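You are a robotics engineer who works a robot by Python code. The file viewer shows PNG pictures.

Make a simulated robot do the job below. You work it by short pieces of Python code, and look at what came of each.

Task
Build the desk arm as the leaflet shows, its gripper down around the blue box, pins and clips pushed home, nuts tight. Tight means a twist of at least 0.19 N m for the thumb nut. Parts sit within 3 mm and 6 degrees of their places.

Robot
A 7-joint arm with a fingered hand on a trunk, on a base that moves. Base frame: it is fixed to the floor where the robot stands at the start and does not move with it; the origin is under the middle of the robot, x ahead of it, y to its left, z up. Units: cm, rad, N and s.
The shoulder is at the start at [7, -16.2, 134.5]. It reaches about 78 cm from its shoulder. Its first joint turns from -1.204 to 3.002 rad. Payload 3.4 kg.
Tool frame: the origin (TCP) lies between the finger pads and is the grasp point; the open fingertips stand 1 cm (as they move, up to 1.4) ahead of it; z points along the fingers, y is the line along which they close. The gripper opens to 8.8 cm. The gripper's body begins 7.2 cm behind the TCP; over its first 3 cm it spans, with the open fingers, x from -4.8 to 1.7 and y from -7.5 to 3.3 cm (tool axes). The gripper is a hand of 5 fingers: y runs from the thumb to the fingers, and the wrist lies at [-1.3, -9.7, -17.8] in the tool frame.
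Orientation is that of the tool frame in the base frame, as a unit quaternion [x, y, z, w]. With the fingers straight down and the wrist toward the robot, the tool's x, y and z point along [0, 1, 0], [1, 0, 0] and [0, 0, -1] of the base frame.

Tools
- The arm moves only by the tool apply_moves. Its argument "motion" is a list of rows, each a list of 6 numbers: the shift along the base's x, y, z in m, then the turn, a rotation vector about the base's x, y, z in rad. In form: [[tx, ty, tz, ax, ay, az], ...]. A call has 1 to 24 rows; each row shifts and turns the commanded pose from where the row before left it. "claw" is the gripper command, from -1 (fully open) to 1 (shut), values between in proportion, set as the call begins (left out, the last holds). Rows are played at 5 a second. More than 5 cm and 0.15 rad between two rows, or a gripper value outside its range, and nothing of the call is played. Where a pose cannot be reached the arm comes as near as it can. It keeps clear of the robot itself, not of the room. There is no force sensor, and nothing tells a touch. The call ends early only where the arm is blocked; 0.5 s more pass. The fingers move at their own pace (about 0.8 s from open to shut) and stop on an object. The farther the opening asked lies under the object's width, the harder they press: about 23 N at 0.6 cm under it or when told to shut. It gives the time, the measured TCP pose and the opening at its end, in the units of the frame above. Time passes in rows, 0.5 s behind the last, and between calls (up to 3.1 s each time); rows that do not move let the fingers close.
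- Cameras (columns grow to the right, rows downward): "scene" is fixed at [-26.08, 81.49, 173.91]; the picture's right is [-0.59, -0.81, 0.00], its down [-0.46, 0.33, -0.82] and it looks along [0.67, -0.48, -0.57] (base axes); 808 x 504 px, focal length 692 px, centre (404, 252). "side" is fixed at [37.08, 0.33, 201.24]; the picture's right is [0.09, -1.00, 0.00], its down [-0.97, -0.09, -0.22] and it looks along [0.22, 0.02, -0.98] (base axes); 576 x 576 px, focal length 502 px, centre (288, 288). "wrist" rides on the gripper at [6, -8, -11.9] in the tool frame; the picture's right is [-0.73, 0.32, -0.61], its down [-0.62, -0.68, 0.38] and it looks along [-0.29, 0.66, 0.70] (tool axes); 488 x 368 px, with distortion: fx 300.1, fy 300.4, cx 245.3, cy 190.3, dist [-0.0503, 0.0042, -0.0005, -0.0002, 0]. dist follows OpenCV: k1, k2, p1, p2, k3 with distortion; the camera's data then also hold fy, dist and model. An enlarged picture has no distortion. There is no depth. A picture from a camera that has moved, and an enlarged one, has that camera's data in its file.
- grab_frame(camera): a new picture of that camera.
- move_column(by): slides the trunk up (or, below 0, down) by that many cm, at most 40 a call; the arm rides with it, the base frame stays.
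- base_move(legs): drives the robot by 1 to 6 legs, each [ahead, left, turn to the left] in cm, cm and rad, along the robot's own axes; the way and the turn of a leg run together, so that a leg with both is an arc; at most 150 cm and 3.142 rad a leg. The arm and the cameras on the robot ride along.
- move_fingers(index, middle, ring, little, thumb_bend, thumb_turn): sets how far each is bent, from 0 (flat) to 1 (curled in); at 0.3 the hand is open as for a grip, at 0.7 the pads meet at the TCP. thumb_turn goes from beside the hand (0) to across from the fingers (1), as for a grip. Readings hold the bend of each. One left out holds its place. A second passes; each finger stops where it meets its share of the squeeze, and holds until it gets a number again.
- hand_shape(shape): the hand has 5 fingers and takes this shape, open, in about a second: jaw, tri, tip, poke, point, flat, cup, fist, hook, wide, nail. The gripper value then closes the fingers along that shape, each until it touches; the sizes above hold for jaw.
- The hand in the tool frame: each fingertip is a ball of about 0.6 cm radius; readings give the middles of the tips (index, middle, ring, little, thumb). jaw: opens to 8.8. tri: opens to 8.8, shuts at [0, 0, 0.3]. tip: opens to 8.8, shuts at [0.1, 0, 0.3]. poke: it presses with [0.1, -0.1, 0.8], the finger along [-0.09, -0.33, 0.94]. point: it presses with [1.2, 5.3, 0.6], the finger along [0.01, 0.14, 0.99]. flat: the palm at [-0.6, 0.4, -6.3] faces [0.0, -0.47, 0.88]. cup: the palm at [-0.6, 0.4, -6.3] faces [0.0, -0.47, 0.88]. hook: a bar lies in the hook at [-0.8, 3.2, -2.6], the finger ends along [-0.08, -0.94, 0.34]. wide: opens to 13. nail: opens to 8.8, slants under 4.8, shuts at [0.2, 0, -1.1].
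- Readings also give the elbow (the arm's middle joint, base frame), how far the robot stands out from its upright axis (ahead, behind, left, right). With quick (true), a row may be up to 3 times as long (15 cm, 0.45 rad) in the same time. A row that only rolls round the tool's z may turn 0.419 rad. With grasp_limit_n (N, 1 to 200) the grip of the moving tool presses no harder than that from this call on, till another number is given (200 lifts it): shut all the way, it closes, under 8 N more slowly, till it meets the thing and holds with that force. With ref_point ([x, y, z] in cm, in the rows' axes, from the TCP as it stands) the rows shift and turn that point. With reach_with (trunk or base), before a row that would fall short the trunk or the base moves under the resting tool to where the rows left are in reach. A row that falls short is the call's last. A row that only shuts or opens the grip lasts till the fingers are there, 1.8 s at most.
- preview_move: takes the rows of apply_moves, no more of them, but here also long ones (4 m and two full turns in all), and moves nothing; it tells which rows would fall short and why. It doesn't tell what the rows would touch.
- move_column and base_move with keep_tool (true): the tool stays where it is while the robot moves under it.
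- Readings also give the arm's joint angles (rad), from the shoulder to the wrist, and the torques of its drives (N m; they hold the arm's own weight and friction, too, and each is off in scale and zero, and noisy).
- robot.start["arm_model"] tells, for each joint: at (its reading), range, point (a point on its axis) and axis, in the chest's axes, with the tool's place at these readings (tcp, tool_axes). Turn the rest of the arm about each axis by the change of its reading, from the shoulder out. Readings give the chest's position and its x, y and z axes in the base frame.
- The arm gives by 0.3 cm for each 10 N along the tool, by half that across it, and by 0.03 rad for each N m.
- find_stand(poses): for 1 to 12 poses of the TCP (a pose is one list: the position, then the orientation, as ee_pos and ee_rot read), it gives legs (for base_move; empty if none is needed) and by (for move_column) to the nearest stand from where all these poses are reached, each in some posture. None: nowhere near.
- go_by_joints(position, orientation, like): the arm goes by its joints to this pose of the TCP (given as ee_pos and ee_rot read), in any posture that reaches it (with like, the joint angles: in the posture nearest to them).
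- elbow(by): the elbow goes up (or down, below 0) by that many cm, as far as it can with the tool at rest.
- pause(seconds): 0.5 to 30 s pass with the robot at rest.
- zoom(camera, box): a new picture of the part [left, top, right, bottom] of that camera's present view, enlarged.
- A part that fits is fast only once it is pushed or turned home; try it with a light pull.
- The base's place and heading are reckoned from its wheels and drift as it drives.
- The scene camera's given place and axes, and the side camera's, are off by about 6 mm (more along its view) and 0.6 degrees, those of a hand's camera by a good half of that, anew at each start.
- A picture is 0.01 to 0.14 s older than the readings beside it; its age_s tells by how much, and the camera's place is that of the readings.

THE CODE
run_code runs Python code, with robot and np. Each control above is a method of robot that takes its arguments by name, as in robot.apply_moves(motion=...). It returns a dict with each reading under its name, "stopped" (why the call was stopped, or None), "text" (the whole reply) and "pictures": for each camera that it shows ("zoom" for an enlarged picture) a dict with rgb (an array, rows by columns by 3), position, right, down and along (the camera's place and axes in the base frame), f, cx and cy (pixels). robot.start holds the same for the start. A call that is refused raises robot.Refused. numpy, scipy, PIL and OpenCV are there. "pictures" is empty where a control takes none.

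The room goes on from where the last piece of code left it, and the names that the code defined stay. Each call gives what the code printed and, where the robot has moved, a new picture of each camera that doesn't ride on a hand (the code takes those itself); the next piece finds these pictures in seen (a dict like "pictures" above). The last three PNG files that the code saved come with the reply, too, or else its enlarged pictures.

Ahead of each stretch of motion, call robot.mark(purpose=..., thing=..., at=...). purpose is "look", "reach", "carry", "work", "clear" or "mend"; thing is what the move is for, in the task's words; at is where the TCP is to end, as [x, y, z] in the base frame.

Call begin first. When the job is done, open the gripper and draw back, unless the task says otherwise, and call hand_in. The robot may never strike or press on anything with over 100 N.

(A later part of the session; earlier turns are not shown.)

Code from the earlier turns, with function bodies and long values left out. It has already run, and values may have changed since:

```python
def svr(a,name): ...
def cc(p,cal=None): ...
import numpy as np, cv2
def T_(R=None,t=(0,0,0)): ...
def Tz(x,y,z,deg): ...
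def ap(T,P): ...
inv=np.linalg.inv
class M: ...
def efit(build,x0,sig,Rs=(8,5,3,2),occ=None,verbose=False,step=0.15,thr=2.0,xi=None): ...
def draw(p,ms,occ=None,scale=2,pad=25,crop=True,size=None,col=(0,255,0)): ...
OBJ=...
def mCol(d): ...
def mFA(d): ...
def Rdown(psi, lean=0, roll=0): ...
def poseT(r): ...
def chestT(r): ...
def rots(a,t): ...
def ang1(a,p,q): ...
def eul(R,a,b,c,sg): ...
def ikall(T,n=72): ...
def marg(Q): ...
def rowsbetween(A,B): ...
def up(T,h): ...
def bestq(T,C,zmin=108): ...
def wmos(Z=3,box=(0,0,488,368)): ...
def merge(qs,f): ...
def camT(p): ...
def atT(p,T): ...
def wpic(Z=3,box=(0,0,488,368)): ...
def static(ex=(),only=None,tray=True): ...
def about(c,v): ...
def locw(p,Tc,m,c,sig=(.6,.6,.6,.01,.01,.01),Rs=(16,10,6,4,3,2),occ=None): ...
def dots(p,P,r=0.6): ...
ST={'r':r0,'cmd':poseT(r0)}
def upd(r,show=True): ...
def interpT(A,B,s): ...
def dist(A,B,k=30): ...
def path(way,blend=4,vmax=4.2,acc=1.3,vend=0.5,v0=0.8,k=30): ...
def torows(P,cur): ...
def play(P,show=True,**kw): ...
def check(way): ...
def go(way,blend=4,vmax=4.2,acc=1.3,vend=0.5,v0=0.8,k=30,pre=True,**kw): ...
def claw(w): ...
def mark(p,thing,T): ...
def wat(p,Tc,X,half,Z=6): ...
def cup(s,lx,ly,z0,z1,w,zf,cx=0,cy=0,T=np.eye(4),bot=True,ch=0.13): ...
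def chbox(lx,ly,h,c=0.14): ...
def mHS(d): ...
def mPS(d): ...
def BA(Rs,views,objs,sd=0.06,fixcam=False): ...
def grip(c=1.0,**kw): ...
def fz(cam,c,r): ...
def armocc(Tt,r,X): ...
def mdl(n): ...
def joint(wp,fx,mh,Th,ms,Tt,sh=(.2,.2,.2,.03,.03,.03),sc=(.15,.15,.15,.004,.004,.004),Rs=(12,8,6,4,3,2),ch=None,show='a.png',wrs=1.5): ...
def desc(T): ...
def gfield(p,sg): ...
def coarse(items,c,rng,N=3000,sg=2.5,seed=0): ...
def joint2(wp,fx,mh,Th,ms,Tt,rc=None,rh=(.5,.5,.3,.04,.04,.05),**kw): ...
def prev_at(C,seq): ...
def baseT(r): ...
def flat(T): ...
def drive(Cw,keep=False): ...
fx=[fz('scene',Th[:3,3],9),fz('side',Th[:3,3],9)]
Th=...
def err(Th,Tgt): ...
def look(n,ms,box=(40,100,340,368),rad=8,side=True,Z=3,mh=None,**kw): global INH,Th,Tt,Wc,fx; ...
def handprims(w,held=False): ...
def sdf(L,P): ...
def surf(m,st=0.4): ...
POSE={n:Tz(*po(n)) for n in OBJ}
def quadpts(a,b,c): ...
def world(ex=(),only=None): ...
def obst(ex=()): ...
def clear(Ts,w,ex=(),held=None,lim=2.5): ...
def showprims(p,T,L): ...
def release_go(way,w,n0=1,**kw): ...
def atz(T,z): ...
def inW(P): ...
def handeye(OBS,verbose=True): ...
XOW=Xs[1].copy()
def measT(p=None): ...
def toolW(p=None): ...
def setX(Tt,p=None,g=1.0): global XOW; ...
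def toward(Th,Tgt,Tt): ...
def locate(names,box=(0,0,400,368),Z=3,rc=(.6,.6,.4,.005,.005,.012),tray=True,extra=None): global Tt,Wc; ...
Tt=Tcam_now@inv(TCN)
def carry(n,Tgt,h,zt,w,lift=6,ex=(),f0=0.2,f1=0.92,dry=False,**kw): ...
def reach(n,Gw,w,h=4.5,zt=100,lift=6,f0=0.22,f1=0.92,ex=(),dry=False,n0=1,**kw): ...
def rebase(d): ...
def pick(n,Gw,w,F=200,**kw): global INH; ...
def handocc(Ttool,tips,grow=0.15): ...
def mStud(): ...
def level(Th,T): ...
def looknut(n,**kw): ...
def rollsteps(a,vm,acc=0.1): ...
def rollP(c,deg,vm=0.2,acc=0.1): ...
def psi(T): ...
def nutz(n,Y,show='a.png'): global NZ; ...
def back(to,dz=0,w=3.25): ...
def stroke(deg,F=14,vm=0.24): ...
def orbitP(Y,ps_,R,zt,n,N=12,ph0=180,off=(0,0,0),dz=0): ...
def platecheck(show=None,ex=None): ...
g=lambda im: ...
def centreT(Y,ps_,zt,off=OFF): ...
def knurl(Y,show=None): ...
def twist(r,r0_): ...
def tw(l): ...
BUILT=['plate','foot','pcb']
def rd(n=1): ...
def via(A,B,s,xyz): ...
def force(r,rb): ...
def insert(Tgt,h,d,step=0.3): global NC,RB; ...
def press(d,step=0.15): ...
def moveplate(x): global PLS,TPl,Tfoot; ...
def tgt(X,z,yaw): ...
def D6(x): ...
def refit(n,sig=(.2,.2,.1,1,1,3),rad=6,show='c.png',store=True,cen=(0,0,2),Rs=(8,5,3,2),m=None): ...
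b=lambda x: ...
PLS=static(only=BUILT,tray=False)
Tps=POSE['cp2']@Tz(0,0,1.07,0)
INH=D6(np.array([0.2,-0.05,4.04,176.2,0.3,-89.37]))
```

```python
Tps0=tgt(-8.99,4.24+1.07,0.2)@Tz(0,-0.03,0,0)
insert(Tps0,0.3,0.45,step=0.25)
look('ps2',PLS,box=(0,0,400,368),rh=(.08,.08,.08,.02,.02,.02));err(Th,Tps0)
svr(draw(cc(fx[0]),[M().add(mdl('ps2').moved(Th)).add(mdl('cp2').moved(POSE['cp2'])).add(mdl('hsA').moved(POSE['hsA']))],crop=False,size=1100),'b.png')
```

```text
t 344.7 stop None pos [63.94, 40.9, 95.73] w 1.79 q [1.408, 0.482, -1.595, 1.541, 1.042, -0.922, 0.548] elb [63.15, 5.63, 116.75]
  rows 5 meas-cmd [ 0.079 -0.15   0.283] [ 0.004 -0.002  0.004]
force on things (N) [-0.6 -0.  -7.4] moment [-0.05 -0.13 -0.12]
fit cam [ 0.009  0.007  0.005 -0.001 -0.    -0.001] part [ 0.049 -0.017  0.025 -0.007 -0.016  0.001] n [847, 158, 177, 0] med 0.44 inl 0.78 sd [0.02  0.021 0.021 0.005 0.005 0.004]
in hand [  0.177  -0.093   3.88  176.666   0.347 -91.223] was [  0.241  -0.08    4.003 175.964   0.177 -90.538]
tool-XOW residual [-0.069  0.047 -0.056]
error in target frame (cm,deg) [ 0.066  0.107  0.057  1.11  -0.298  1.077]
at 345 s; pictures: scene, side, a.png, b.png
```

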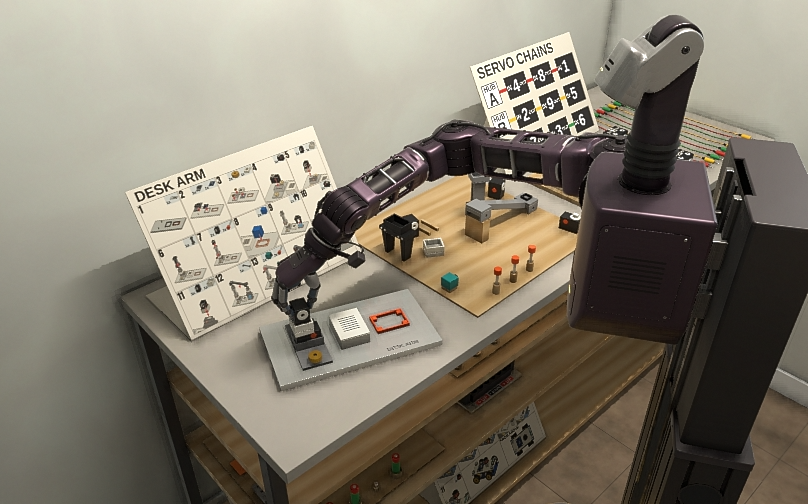

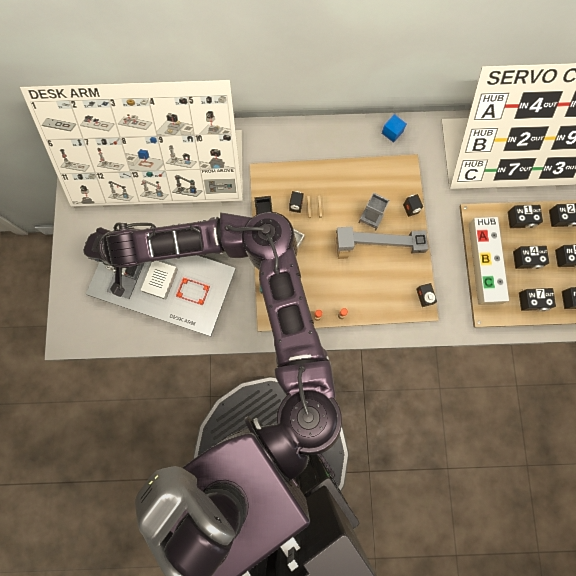

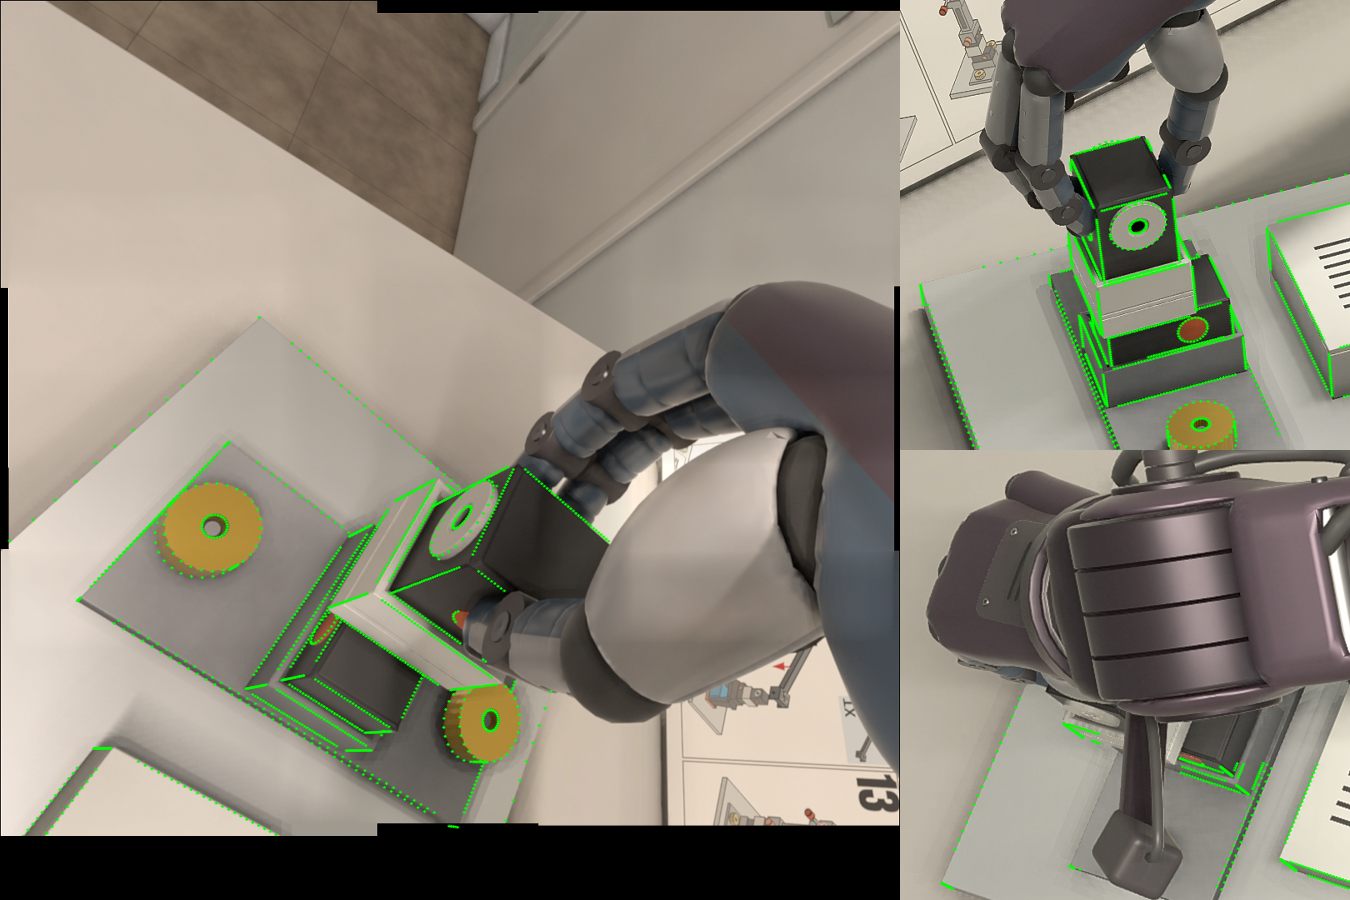

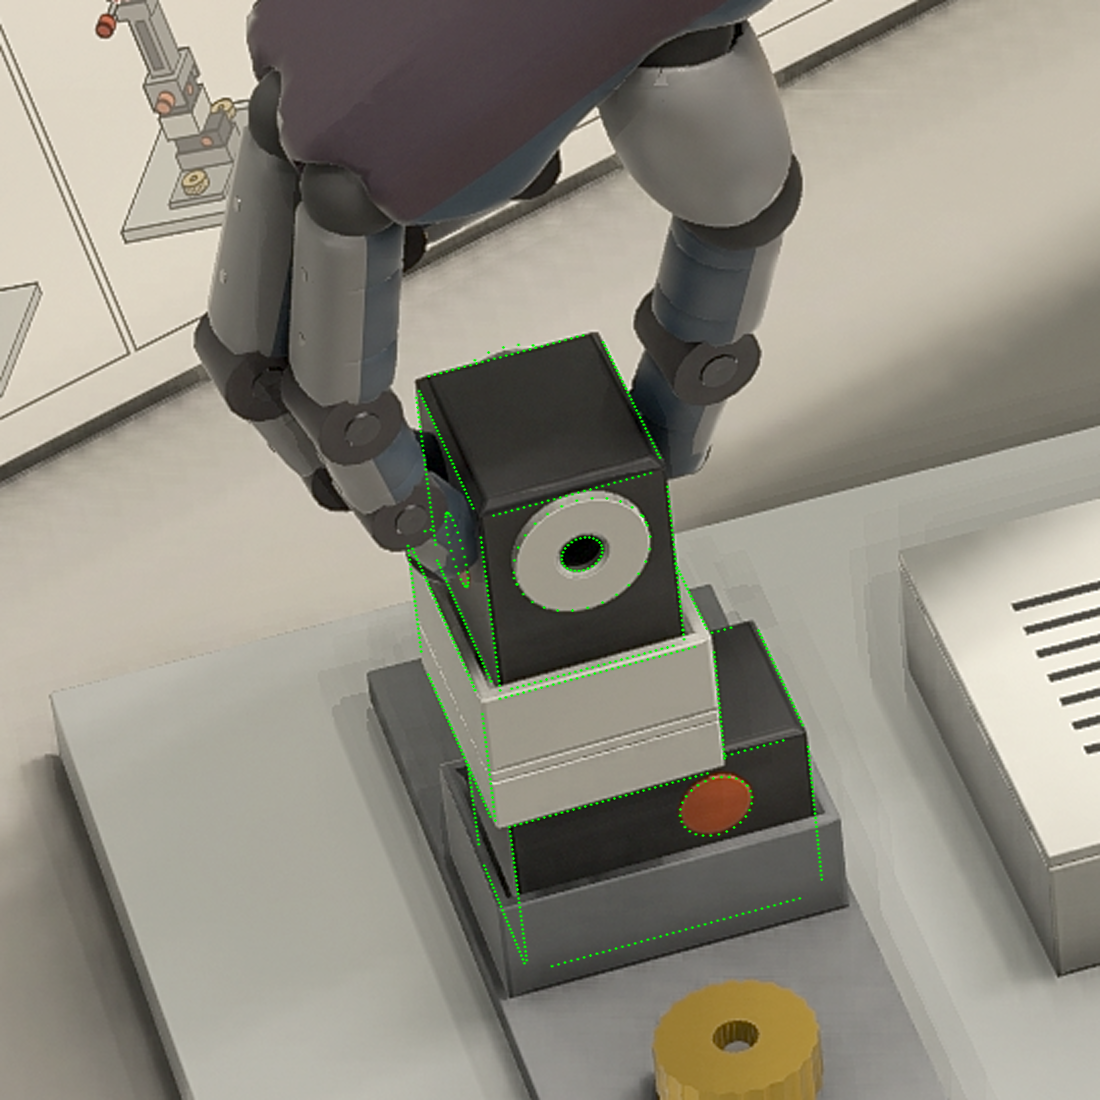

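```python
POSE['ps2']=Tps0@Tz(0.04,0.04,0.02,1.0);BUILT.append('ps2');PLS=static(only=BUILT,tray=False)
print([ (np.round(T[:3,3],2),np.round(2*h,2)) for T,h in mdl('col').sol]);print([(np.round(c,2),round(r,2),a) for c,r,a in mdl('col').circ])
print([ (np.round(T[:3,3],2),np.round(2*h,2)) for T,h in mdl('ps2').sol]);print([(np.round(c,2),round(r,2),a) for c,r,a in mdl('ps2').circ])
print([ (np.round(T[:3,3],2),np.round(2*h,2)) for T,h in mdl('fa').sol]);print([(np.round(c,2),round(r,2),a) for c,r,a in mdl('fa').circ])
C=inv(XOW)@chestT(ST['r']);print(desc(C))
Tcol=POSE['ps2']@Tz(0,0,2.3,0)
for dz in (0,4,8,12):
  for ps in (-22.2,67.8,157.8):
    G=T_(Rdown(ps,0,0),ap(POSE['col'],[0,0,10.9]));Pc=Tcol@inv(POSE['col'])@G
    if ps!=67.8 and abs(psi(Pc)-76)>30: Pc=Tcol@Tz(0,0,0,180)@inv(POSE['col'])@G
    print(dz,ps,round(psi(Pc)),[round(bestq(T,up(C,dz))[0],2) for T in (G,up(G,5),up(G,12),up(Pc,6),Pc)])
p=fz('scene',ap(POSE['col'],[0,0,5]),8);q=fz('side',ap(POSE['col'],[0,0,5]),8)
svr(np.hstack([draw(cc(a),mdl('col').moved(POSE['col']),crop=False,size=800) for a in (p,q)]),'a.png')
```

```text
[(array([0.  , 0.  , 2.63]), array([3.45, 4.68, 0.65])), (array([0.  , 2.14, 1.15]), array([3.45, 0.39, 2.3 ])), (array([ 0.  , -2.14,  1.15]), array([3.45, 0.39, 2.3 ])), (array([0.  , 0.  , 6.39]), array([2.11, 2.8 , 6.88])), (array([ 1.6 ,  0.  , 10.54]), array([0.28, 4.08, 1.42])), (array([ 0.  ,  1.9 , 10.54]), array([3.49, 0.28, 1.42])), (array([-1.6 ,  0.  , 10.54]), array([0.28, 4.08, 1.42])), (array([ 0.  , -1.9 , 10.54]), array([3.49, 0.28, 1.42])), (array([ 1.67,  0.  , 10.6 ]), array([0.15, 4.08, 1.55])), (array([ 0.  ,  1.97, 10.6 ]), array([3.49, 0.15, 1.55])), (array([-1.67,  0.  , 10.6 ]), array([0.15, 4.08, 1.55])), (array([ 0.  , -1.97, 10.6 ]), array([3.49, 0.15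, 1.55])), (array([0.  , 0.  , 9.91]), array([3.49, 4.08, 0.17]))]
[(array([0.  , 2.34, 1.  ]), np.float64(0.35), array([0., 1., 0.])), (array([ 0.  , -2.34,  1.  ]), np.float64(0.35), array([0., 1., 0.]))]
[(array([0.  , 0.  , 2.28]), array([2.79, 3.4 , 4.27])), (array([0.  , 0.  , 2.28]), array([2.51, 3.12, 4.55]))]
[(array([0.  , 1.88, 3.41]), np.float64(1.02), array([0., 1., 0.])), (array([0.  , 1.87, 3.41]), np.float64(0.3), array([0., 1., 0.])), (array([1.43, 0.  , 2.49]), np.float64(0.56), array([1., 0., 0.])), (array([ 0.  , -1.88,  3.41]), np.float64(1.02), array([ 0., -1.,  0.])), (array([ 0.  , -1.87,  3.41]), np.float64(0.3), array([0., 1., 0.])), (array([-1.43,  0.  ,  2.49]), np.float64(0.56), array([1., 0., 0.]))]
[(array([0. , 0. , 8.3]), array([3.47, 4.69, 0.57])), (array([0.  , 2.14, 6.83]), array([3.47, 0.4 , 2.38])), (array([ 0.  , -2.14,  6.83]), array([3.47, 0.4 , 2.38])), (array([18.05,  0.  ,  2.66]), array([3.47, 4.69, 0.57])), (array([18.05,  2.14,  1.19]), array([3.47, 0.4 , 2.38])), (array([18.05, -2.14,  1.19]), array([3.47, 0.4 , 2.38])), (array([18.99,  0.  ,  3.25]), array([0.19, 2.07, 0.6 ])), (array([18.05,  0.94,  3.25]), array([2.07, 0.19, 0.6 ])), (array([17.11,  0.  ,  3.25]), array([0.19, 2.07, 0.6 ])), (array([18.05, -0.94,  3.25]), array([2.07, 0.19, 0.6 ])), (array([19.06,  0.  ,  3.31]), array([0.06, 2.07, 0.73])), (array([18.05,  1.01,  3.31]), array([2.07, 0.06, 0.73])), (array([17.04,  0.  ,  3.31]), array([0.06, 2.07, 0.73])), (array([18.05, -1.01,  3.31]), array([2.07, 0.06, 0.73])), (array([18.05,  0.  ,  2.95]), array([2.07, 2.07, 0.  ])), (array([8.76, 0.  , 5.08]), array([15.63,  2.24,  1.45]))]
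[(array([0.  , 2.34, 6.81]), np.float64(0.32), array([0., 1., 0.])), (array([ 0.  , -2.34,  6.81]), np.float64(0.32), array([0., 1., 0.])), (array([18.05,  2.34,  1.17]), np.float64(0.32), array([0., 1., 0.])), (array([18.05, -2.34,  1.17]), np.float64(0.32), array([0., 1., 0.]))]
[ 18.46    4.625 121.619   0.039   0.067  39.783]
0 -22.2 78 [np.float64(0.62), np.float64(0.55), np.float64(0.45), np.float64(0.61), np.float64(0.63)]
0 67.8 -12 [np.float64(0.58), np.float64(0.52), np.float64(0.4), np.float64(0.11), np.float64(0.14)]
0 157.8 78 [-1, -1, -1, np.float64(0.61), np.float64(0.63)]
4 -22.2 78 [np.float64(0.67), np.float64(0.62), np.float64(0.53), np.float64(0.6), np.float64(0.66)]
4 67.8 -12 [np.float64(0.61), np.float64(0.57), np.float64(0.47), np.float64(0.13), np.float64(0.14)]
4 157.8 78 [-1, -1, -1, np.float64(0.6), np.float64(0.66)]
8 -22.2 78 [np.float64(0.71), np.float64(0.67), np.float64(0.57), np.float64(0.67), np.float64(0.67)]
8 67.8 -12 [np.float64(0.59), np.float64(0.6), np.float64(0.53), np.float64(0.13), np.float64(0.16)]
8 157.8 78 [-1, -1, -1, np.float64(0.67), np.float64(0.67)]
12 -22.2 78 [np.float64(0.6), np.float64(0.72), np.float64(0.62), np.float64(0.66), np.float64(0.73)]
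12 67.8 -12 [np.float64(0.61), np.float64(0.6), np.float64(0.58), np.float64(0.16), np.float64(0.16)]
12 157.8 78 [-1, -1, -1, np.float64(0.66), np.float64(0.73)]
at 345 s; pictures: a.png
```

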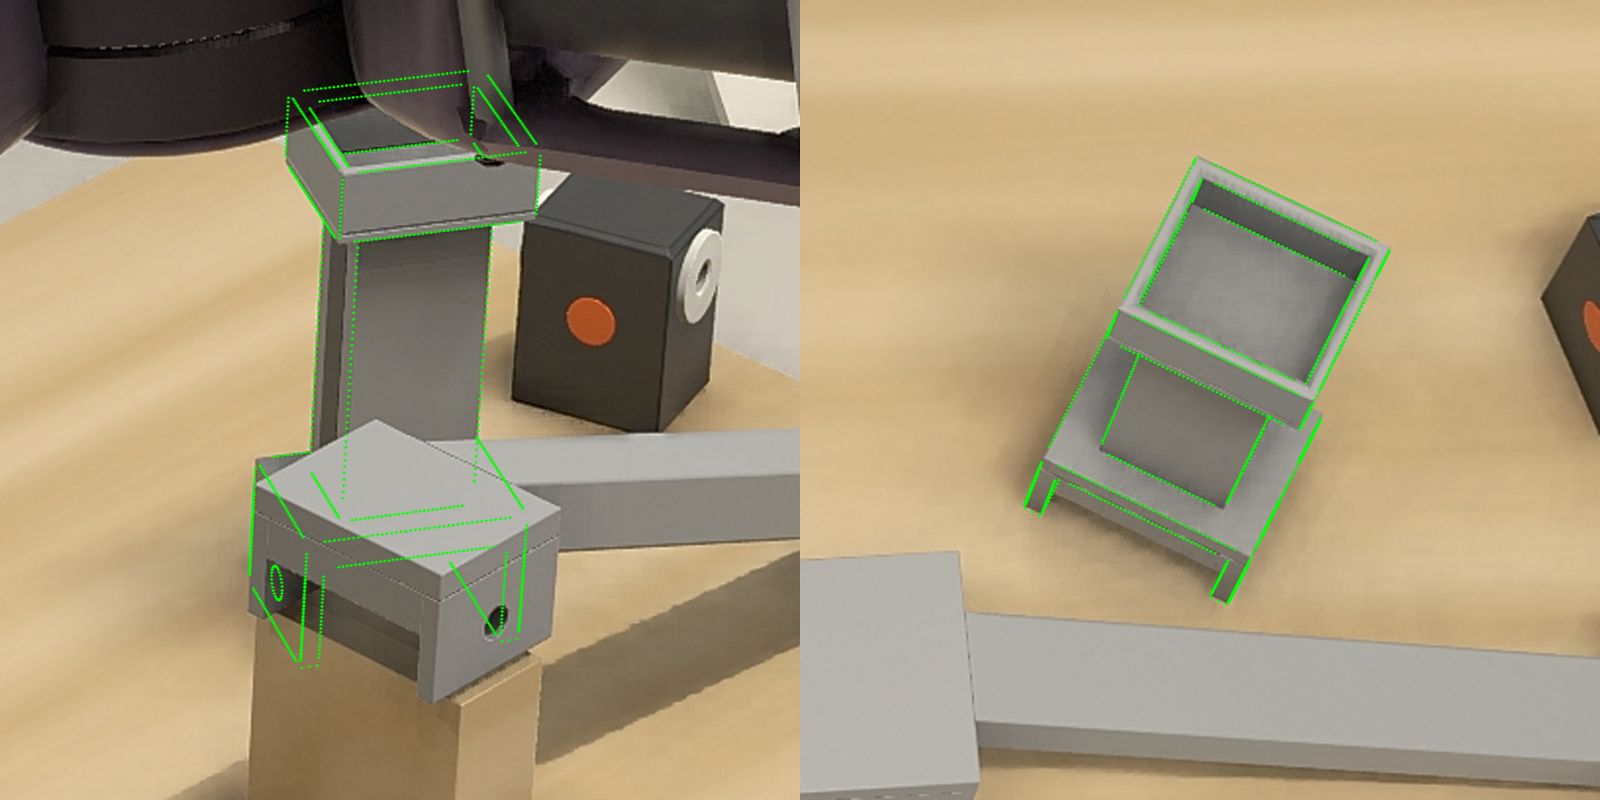

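```python
import dis
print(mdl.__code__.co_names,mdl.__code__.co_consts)
print(OBJ['fa'][0],OBJ['fa'][1],OBJ['fa'][2:] );print(OBJ['col'])
def lips(zl,zt,cx,lx=3.47):
    m=M()
    for s in (1,-1):
        m.solid(0.28,3.9,zl,zt,cx+s*(lx/2-0.14),0);m.line(np.array([cx+s*lx/2,-1.94,zl]),np.array([cx+s*lx/2,1.94,zl]))
    return m
pf=cc(fz('scene',ap(POSE['fa'],[0,0,6]),5));pg=cc(fz('scene',ap(POSE['fa'],[18,0,1.5]),5));pc_=cc(q)
b_=lambda x:[(pf,lips(x[0],8.0,0).moved(POSE['fa']),mdl('fa').moved(POSE['fa']))]
x,i=efit(b_,[7.2],[.3]);print(x,i)
b2_=lambda x:[(pc_,lips(x[0],2.3,0,3.45).moved(POSE['col']),mdl('col').moved(POSE['col']))]
x2,i=efit(b2_,[1.5],[.3]);print(x2,i)
svr(np.hstack([draw(pf,M().add(mdl('fa')).add(lips(x[0],8,0)).moved(POSE['fa']),crop=False,size=600),draw(pg,M().add(mdl('fa')).add(lips(x[0]-5.64,2.4,18.05)).moved(POSE['fa']),crop=False,size=600),draw(pc_,M().add(mdl('col')).add(lips(x2[0],2.3,0,3.45)).moved(POSE['col']),crop=False,size=600)]),'a.png')
Gk=T_(Rdown(-22.2,0,0),ap(POSE['col'],[0,0,10.85]))
reach('col',Gk,5.0,h=3.0,zt=104,lift=4,dry=True)
```

```text
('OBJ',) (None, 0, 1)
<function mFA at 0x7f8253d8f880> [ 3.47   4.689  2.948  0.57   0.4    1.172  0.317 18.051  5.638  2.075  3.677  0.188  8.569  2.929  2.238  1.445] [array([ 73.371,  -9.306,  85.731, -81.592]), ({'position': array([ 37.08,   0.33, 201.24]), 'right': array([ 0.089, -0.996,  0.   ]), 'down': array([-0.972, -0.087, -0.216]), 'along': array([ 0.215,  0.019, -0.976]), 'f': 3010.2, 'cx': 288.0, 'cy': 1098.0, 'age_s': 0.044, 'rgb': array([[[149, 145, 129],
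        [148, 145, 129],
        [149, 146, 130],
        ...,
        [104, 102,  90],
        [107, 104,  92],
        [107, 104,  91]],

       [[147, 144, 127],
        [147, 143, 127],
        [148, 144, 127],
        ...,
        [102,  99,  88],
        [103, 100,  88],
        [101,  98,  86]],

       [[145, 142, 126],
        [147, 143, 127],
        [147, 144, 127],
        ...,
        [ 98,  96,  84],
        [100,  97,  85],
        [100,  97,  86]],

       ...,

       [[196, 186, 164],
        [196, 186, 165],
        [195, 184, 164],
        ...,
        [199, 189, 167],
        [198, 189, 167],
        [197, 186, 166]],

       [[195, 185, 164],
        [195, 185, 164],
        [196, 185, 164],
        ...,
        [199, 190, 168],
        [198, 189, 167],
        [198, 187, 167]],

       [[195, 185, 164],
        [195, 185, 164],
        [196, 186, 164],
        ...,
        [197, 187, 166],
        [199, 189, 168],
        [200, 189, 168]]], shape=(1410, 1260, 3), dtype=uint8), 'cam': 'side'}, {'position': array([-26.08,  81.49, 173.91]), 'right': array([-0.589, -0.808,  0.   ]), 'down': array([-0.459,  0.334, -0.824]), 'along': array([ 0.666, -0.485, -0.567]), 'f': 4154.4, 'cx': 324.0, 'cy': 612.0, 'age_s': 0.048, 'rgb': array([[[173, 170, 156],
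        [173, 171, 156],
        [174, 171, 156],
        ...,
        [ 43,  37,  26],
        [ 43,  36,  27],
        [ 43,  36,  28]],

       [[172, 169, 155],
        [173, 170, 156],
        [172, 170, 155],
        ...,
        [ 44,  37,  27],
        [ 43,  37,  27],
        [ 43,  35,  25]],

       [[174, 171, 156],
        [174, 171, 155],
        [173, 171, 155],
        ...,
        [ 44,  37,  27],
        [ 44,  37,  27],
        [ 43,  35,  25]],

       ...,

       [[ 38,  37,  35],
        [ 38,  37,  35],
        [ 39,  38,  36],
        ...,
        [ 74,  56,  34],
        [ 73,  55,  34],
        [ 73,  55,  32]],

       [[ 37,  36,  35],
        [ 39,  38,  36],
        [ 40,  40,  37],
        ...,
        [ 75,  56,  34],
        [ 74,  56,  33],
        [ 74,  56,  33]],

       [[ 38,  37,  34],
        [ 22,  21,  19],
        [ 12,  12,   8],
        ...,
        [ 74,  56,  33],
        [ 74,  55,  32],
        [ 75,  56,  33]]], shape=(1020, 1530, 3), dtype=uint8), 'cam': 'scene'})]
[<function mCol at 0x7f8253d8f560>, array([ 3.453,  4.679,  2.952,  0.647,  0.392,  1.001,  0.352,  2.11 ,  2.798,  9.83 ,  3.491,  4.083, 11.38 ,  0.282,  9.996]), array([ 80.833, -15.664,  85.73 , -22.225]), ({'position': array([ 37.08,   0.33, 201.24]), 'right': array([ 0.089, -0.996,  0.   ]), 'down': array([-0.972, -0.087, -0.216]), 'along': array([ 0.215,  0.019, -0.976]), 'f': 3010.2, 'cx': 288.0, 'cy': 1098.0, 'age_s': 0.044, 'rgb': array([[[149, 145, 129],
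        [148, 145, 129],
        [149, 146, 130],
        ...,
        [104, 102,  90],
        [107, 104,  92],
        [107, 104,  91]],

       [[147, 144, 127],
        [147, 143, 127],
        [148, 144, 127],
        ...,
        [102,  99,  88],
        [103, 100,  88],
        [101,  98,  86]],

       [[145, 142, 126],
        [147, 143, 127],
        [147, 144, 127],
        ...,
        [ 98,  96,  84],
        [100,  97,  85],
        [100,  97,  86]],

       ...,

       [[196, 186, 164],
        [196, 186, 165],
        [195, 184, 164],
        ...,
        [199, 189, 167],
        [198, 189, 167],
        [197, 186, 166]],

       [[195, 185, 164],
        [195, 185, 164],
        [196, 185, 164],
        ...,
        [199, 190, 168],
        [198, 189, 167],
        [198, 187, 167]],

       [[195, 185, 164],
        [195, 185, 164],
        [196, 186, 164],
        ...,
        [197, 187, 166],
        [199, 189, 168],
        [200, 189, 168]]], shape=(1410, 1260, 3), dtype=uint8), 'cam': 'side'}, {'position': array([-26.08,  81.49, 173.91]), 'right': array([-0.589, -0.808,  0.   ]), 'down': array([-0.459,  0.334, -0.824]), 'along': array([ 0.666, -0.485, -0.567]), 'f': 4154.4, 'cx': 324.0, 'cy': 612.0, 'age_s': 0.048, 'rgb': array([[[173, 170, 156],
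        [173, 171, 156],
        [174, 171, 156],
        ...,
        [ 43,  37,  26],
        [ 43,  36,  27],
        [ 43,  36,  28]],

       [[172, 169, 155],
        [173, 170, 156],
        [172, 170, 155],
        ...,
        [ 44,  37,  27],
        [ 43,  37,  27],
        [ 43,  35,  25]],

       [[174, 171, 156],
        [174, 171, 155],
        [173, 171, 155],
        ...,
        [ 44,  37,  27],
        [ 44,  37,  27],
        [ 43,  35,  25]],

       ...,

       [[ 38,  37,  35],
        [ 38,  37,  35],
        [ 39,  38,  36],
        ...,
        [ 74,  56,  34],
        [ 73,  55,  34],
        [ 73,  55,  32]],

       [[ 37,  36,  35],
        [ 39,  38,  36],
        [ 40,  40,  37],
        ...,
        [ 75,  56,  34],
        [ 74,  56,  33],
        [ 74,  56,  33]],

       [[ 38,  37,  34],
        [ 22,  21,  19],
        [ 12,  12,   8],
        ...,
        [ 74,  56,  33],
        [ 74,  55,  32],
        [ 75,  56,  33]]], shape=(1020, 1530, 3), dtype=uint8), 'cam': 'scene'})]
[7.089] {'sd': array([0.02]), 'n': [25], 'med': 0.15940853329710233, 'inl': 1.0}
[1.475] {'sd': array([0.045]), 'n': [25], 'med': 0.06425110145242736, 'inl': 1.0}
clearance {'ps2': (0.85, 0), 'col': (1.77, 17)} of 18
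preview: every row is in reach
at 345 s; pictures: scene, side, a.png
```

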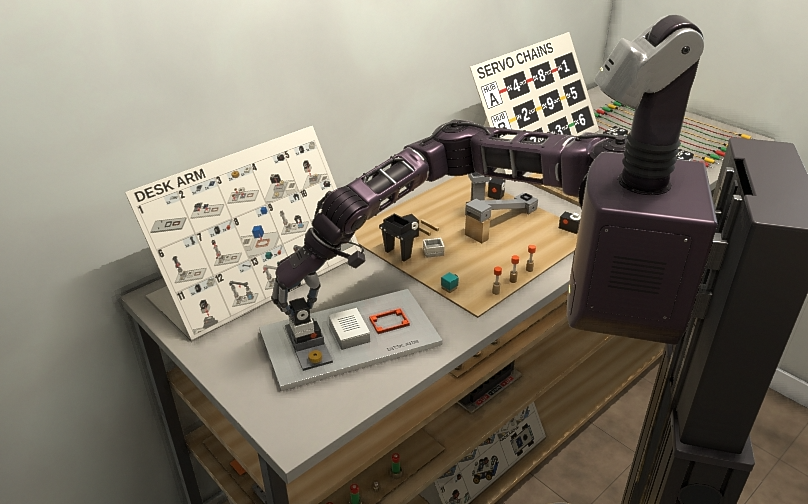

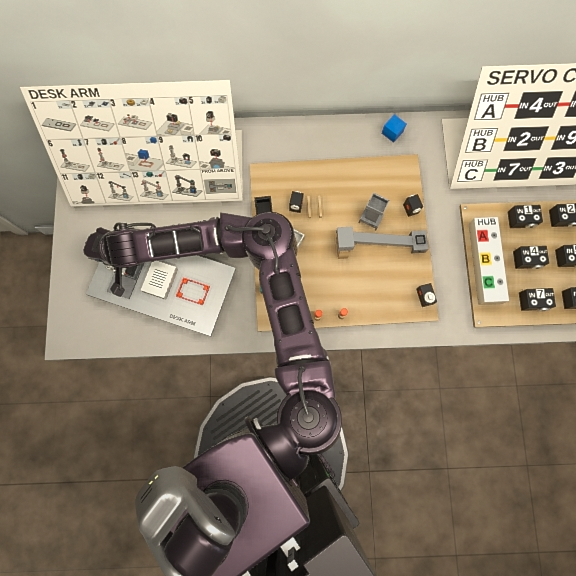

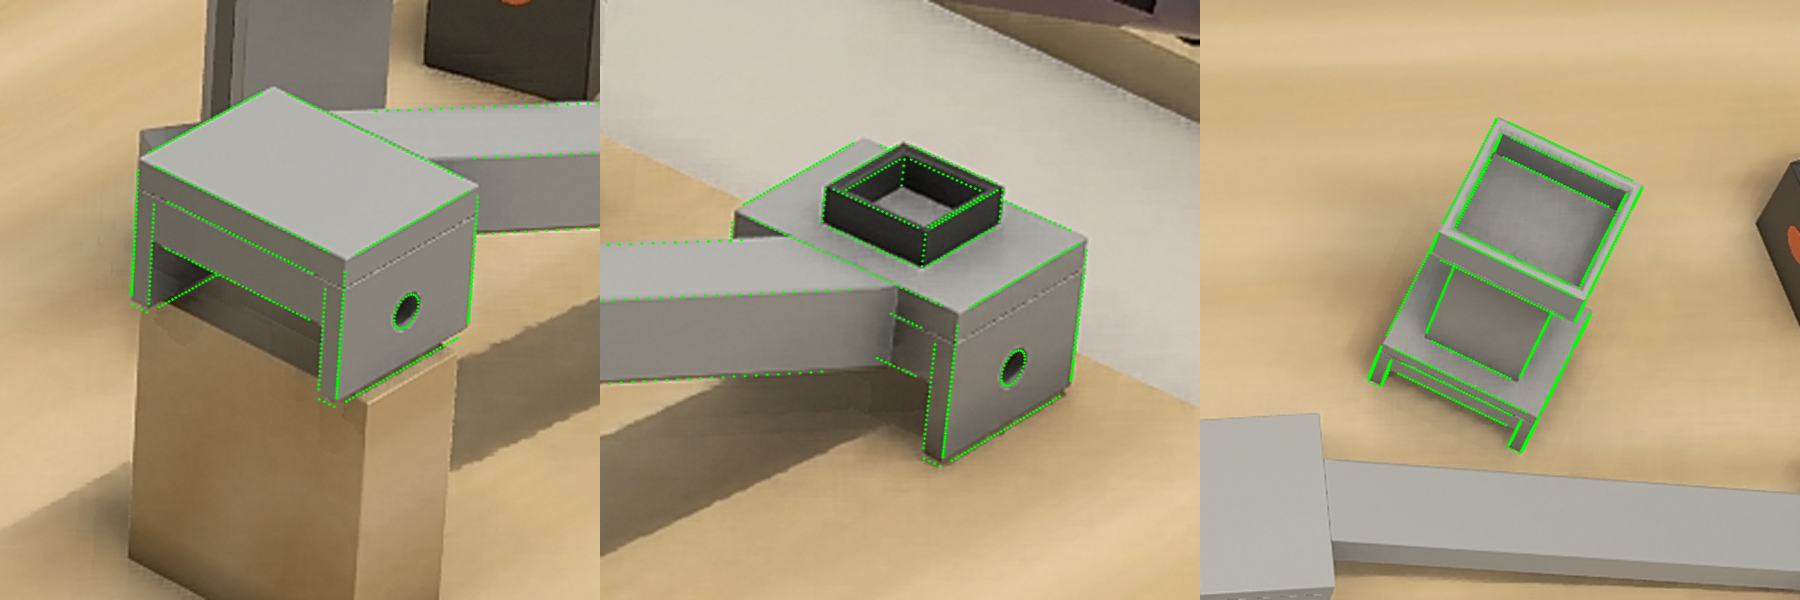

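```python
_mCol,_mFA=mCol,mFA
OBJ['col'][1][3]=0.57;OBJ['col'][1][5]=1.17;OBJ['col'][1][6]=0.32
OBJ['col'][0]=lambda d:_mCol(d).add(lips(1.46,2.38,0,3.45))
OBJ['fa'][0]=lambda d:_mFA(d).add(lips(7.09,8.02,0)).add(lips(1.45,2.38,18.05))
reach('col',Gk,5.0,h=3.0,zt=104,lift=4,n0=2)
locate(['col','ps1','fa'])
for n in ('hsA','cp2','ps2'): refit(n,sig=(.2,.2,.1,1,1,3),show='b.png' if n=='ps2' else None)
PLS=static(only=BUILT,tray=False)
```

```text
clearance {'ps2': (0.85, 0), 'col': (1.77, 17)} of 18
preview: every row is in reach
t 350.7 stop None pos [80.71, -16.16, 99.18] w 4.97 q [1.351, 1.775, -1.546, 1.861, 0.915, -1.171, 1.36] elb [50.78, -29.3, 122.33]
  rows 20 meas-cmd [ 0.156 -0.03  -0.23 ] [0.002 0.003 0.004]
fit cam [ 0.016 -0.013 -0.007  0.001  0.002  0.001] part [0. 0. 0. 0. 0. 0.] n [1053] med 0.32 inl 0.83 sd [0. 0. 0. 0. 0. 0.]
tool [  81.059  -15.754   99.31  -179.99     0.053   68.042] resid [ 0.055 -0.02  -0.058 -0.153 -0.043  0.055]
hsA shift [-0.012 -0.052  0.001 -0.089  0.28   0.26 ] sd [0.03  0.033 0.026 0.621 0.57  0.407] [86, 83] 0.93 in plate [  -8.049   -0.018    0.612   -0.146    0.476 -179.606]
cp2 shift [ 0.003  0.053 -0.006  0.165  0.066  0.13 ] sd [0.011 0.013 0.014 0.323 0.279 0.214] [203, 197] 0.9 in plate [-8.96  -0.     4.236  0.496  0.281  1.003]
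ps2 shift [ 0.022  0.016  0.005  0.046  0.008 -0.209] sd [0.016 0.021 0.014 0.33  0.27  0.201] [219, 247] 0.88 in plate [-8.928  0.027  5.335  0.046  0.008  0.991]
at 351 s; pictures: scene, side, a.png, b.png
```

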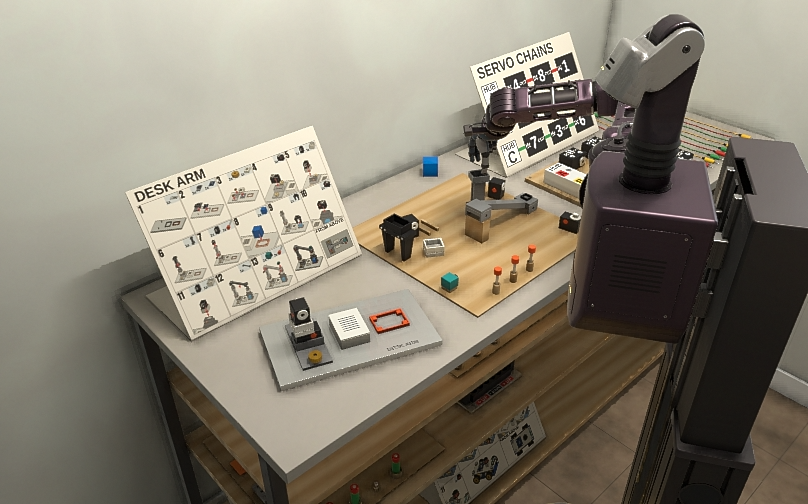

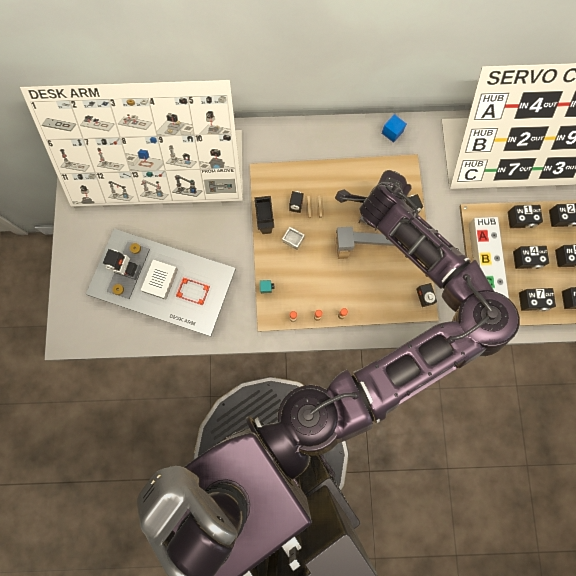

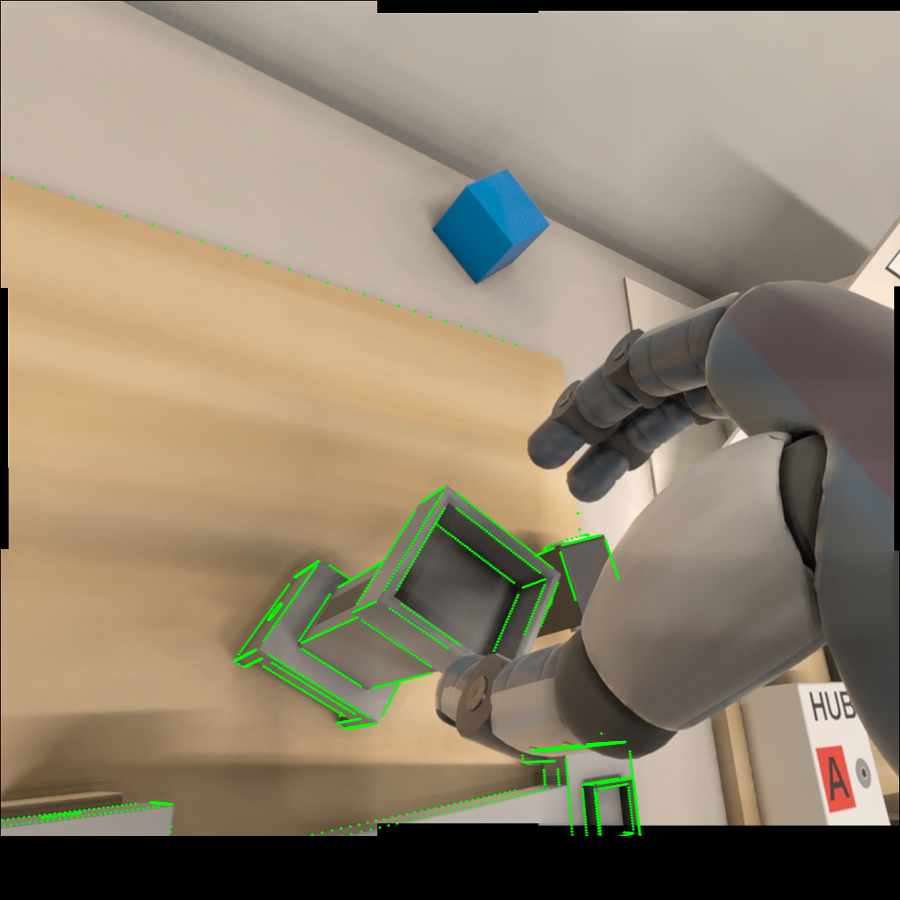

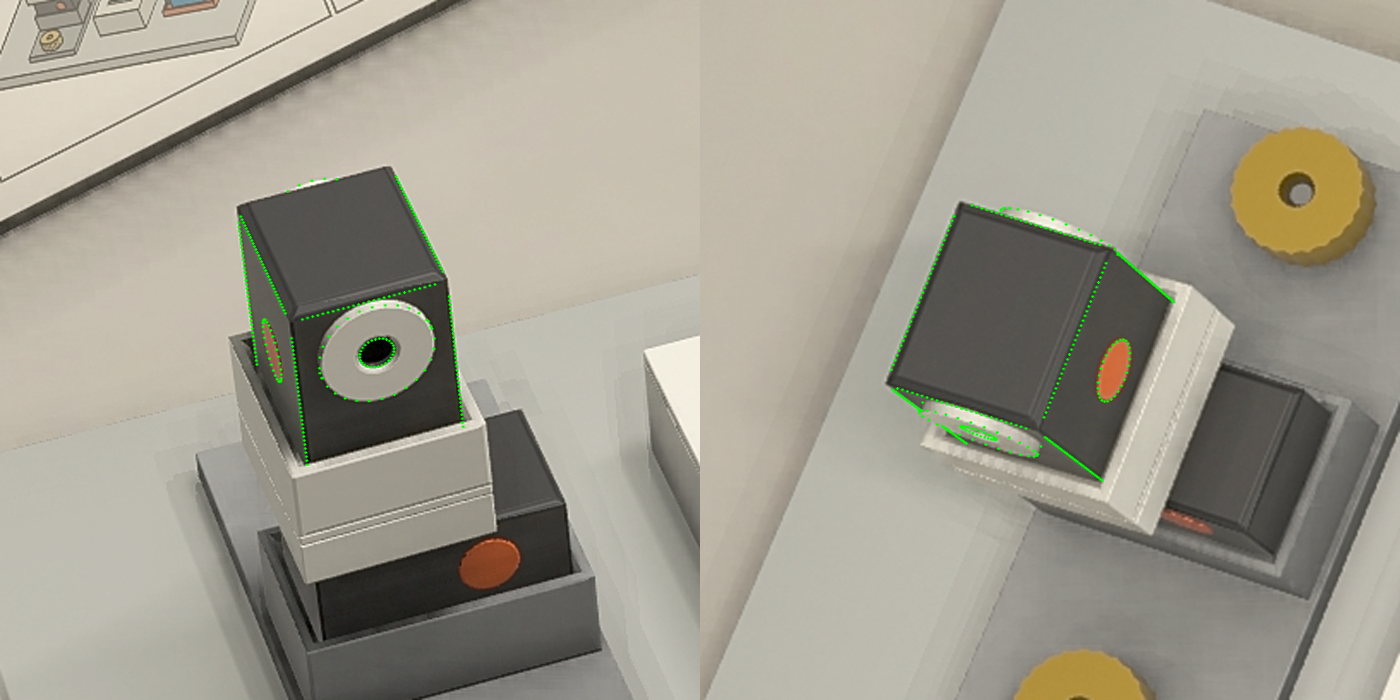

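```python
pick('col',Gk,5.0)
look('col',static(only=['ps1','fa','box']),box=(0,0,400,368),rad=10)
Tcol=POSE['ps2']@Tz(0,0,4.55-2.38,0)
print(psi(Tcol@inv(INH)))
if abs(psi(Tcol@inv(INH))-76)>30: Tcol=Tcol@Tz(0,0,0,180)
print(psi(Tcol@inv(INH)))
carry('col',Tcol,3.4,109.5,3.5,lift=10.5,dry=True)
```

```text
preview: every row is in reach
t 351.6 stop None pos [80.43, -16.22, 96.52] w 4.97 q [1.309, 1.759, -1.604, 1.854, 0.864, -1.108, 1.443] elb [51.04, -28.76, 121.96]
  rows 3 meas-cmd [ 0.1   -0.185 -0.16 ] [0.    0.002 0.001]
t 352.9 stop None pos [80.4, -16.26, 96.47] w 3.02 q [1.309, 1.759, -1.606, 1.855, 0.862, -1.107, 1.445] elb [51.22, -29.19, 121.75]
  tips [[0.73, 2.07, 0.27], [-0.76, 1.99, 0.3], [-2.13, -0.5, -4.76], [-3.11, -0.7, -5.3], [0.07, -2.17, 0.2]]
fit cam [-0.006 -0.005 -0.007 -0.    -0.001 -0.   ] part [ 0.007  0.014  0.023  0.001 -0.002  0.   ] n [684, 587, 324, 0] med 0.34 inl 0.87 sd [0.008 0.012 0.026 0.001 0.001 0.003]
in hand [   0.146    0.047   10.836 -179.929    0.814   89.98 ] was [  0.      0.     10.85  180.      0.     90.025]
tool-XOW residual [ 0.066  0.023 -0.077]
-102.47539176935973
77.52330300661062
clearance {'ps2': (1.09, 18)} of 19
preview: would fall short: row 4 (row 4: joint 1, 2 at its end (1 is at the shoulder); short by 4.9 cm and 0.122 rad; another posture of the arm reaches the last pose; with reach_with the robot looks for a place from which the rows are in reach)
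at 353 s; pictures: scene, side, a.png
```

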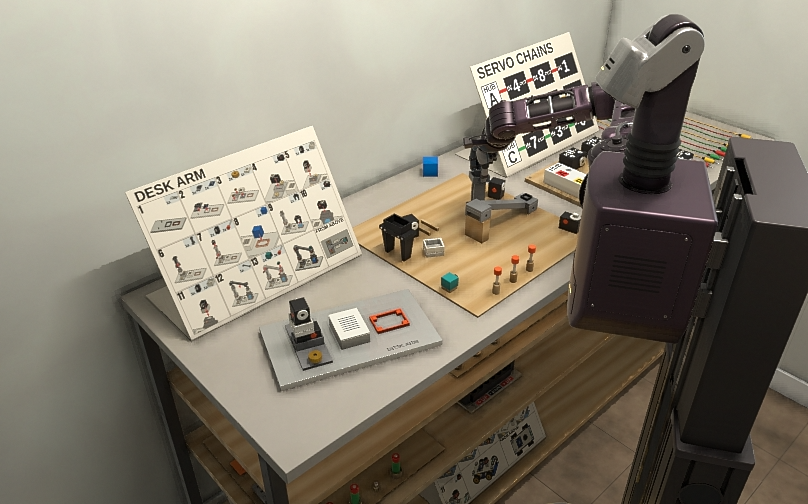

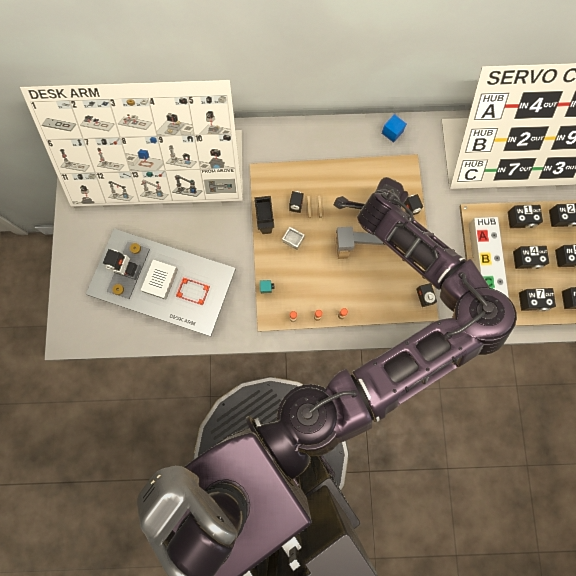

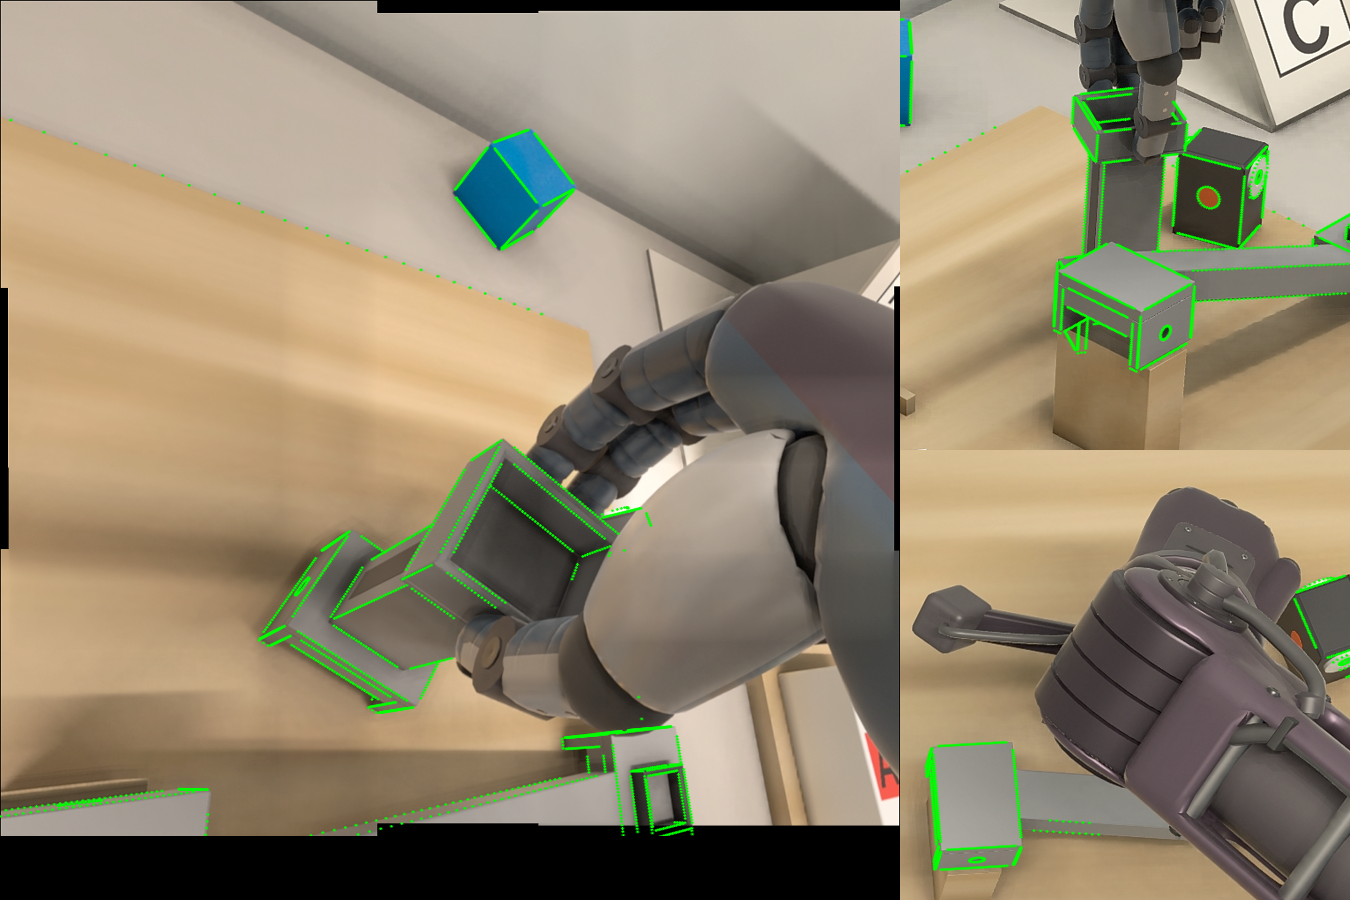

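```python
C=inv(XOW)@chestT(ST['r']);cw=inv(XOW)@ST['cmd'];H=up(Tcol,3.4)@inv(INH);print(desc(H))
for dz in (10,12,14):
    c=up(cw,dz)
    for name,way in (('direct',[atz(interpT(c,H,0.9),max(109.5,c[2,3])),H,up(H,-4.2)]),
                ('arc',[via(c,H,.5,(74,14,max(109.5,c[2,3]))),atz(interpT(c,H,0.95),max(109.5,c[2,3])),H,up(H,-4.2)])):
        print(dz,name,prev_at(up(C,dz),way))
```

```text
[  63.689   41.274  108.265 -179.194    0.117  167.525]
10 direct every row is in reach
10 arc every row is in reach
12 direct every row is in reach
12 arc every row is in reach
14 direct every row is in reach
14 arc every row is in reach
at 353 s; pictures: scene, side
```

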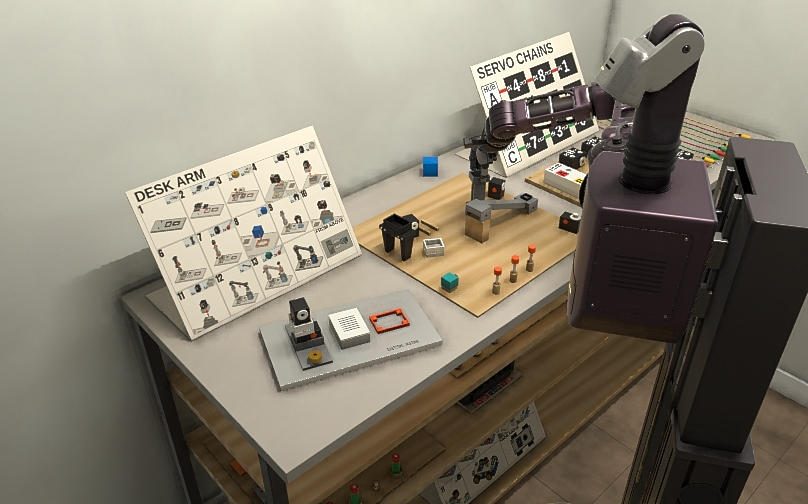

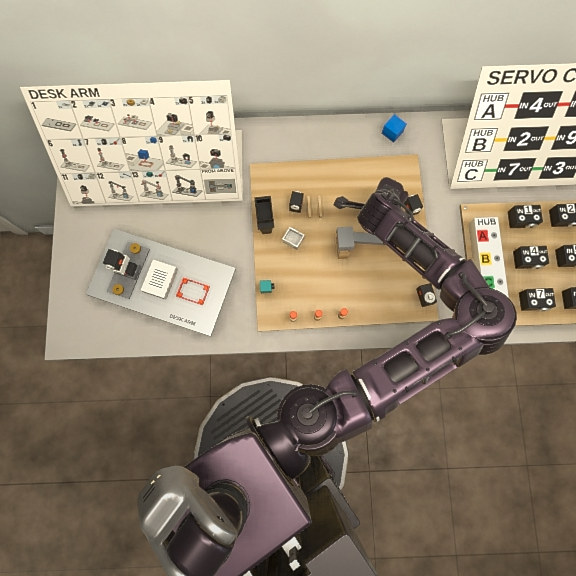

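```python
def column(by,keep=False):
    z0=chestT(ST['r'])[2,3];e0=np.array(rowsbetween(ST['cmd'],poseT(ST['r'])))
    r=upd(robot.move_column(by=float(by),**({'keep_tool':True} if keep else {})))
    if not keep: ST['cmd']=up(ST['cmd'],by)
    print('chest dz',chestT(r)[2,3]-z0,'meas-cmd before',e0,'after',np.array(rowsbetween(ST['cmd'],poseT(r))));return r
mark('carry','upper arm',XOW@Tcol@inv(INH))
column(11)
c=ST['cmd'];Hr=XOW@up(Tcol,3.4)@inv(INH)
way=[via(c,Hr,.5,(73.5,12,110)),atz(interpT(c,Hr,0.96),110),Hr]
clear(inW(path([c]+way,8,4.4,1.3,.6)),3.5,['col'],held=mdl('col').moved(INH),lim=4);check(way)
```

```text
t 354.8 stop None pos [80.5, -16.14, 107.42] w 2.47 q [1.307, 1.758, -1.606, 1.854, 0.86, -1.107, 1.447] elb [51.12, -29.12, 132.91]
chest dz 11.010000000000005 meas-cmd before [ 0.001 -0.002 -0.002  0.     0.002  0.001] after [ 0.002 -0.001 -0.003  0.     0.002  0.001]
clearance {'fa': (3.35, 2), 'ps2': (1.09, 16)} of 17
preview: every row is in reach
at 355 s; pictures: scene, side
```

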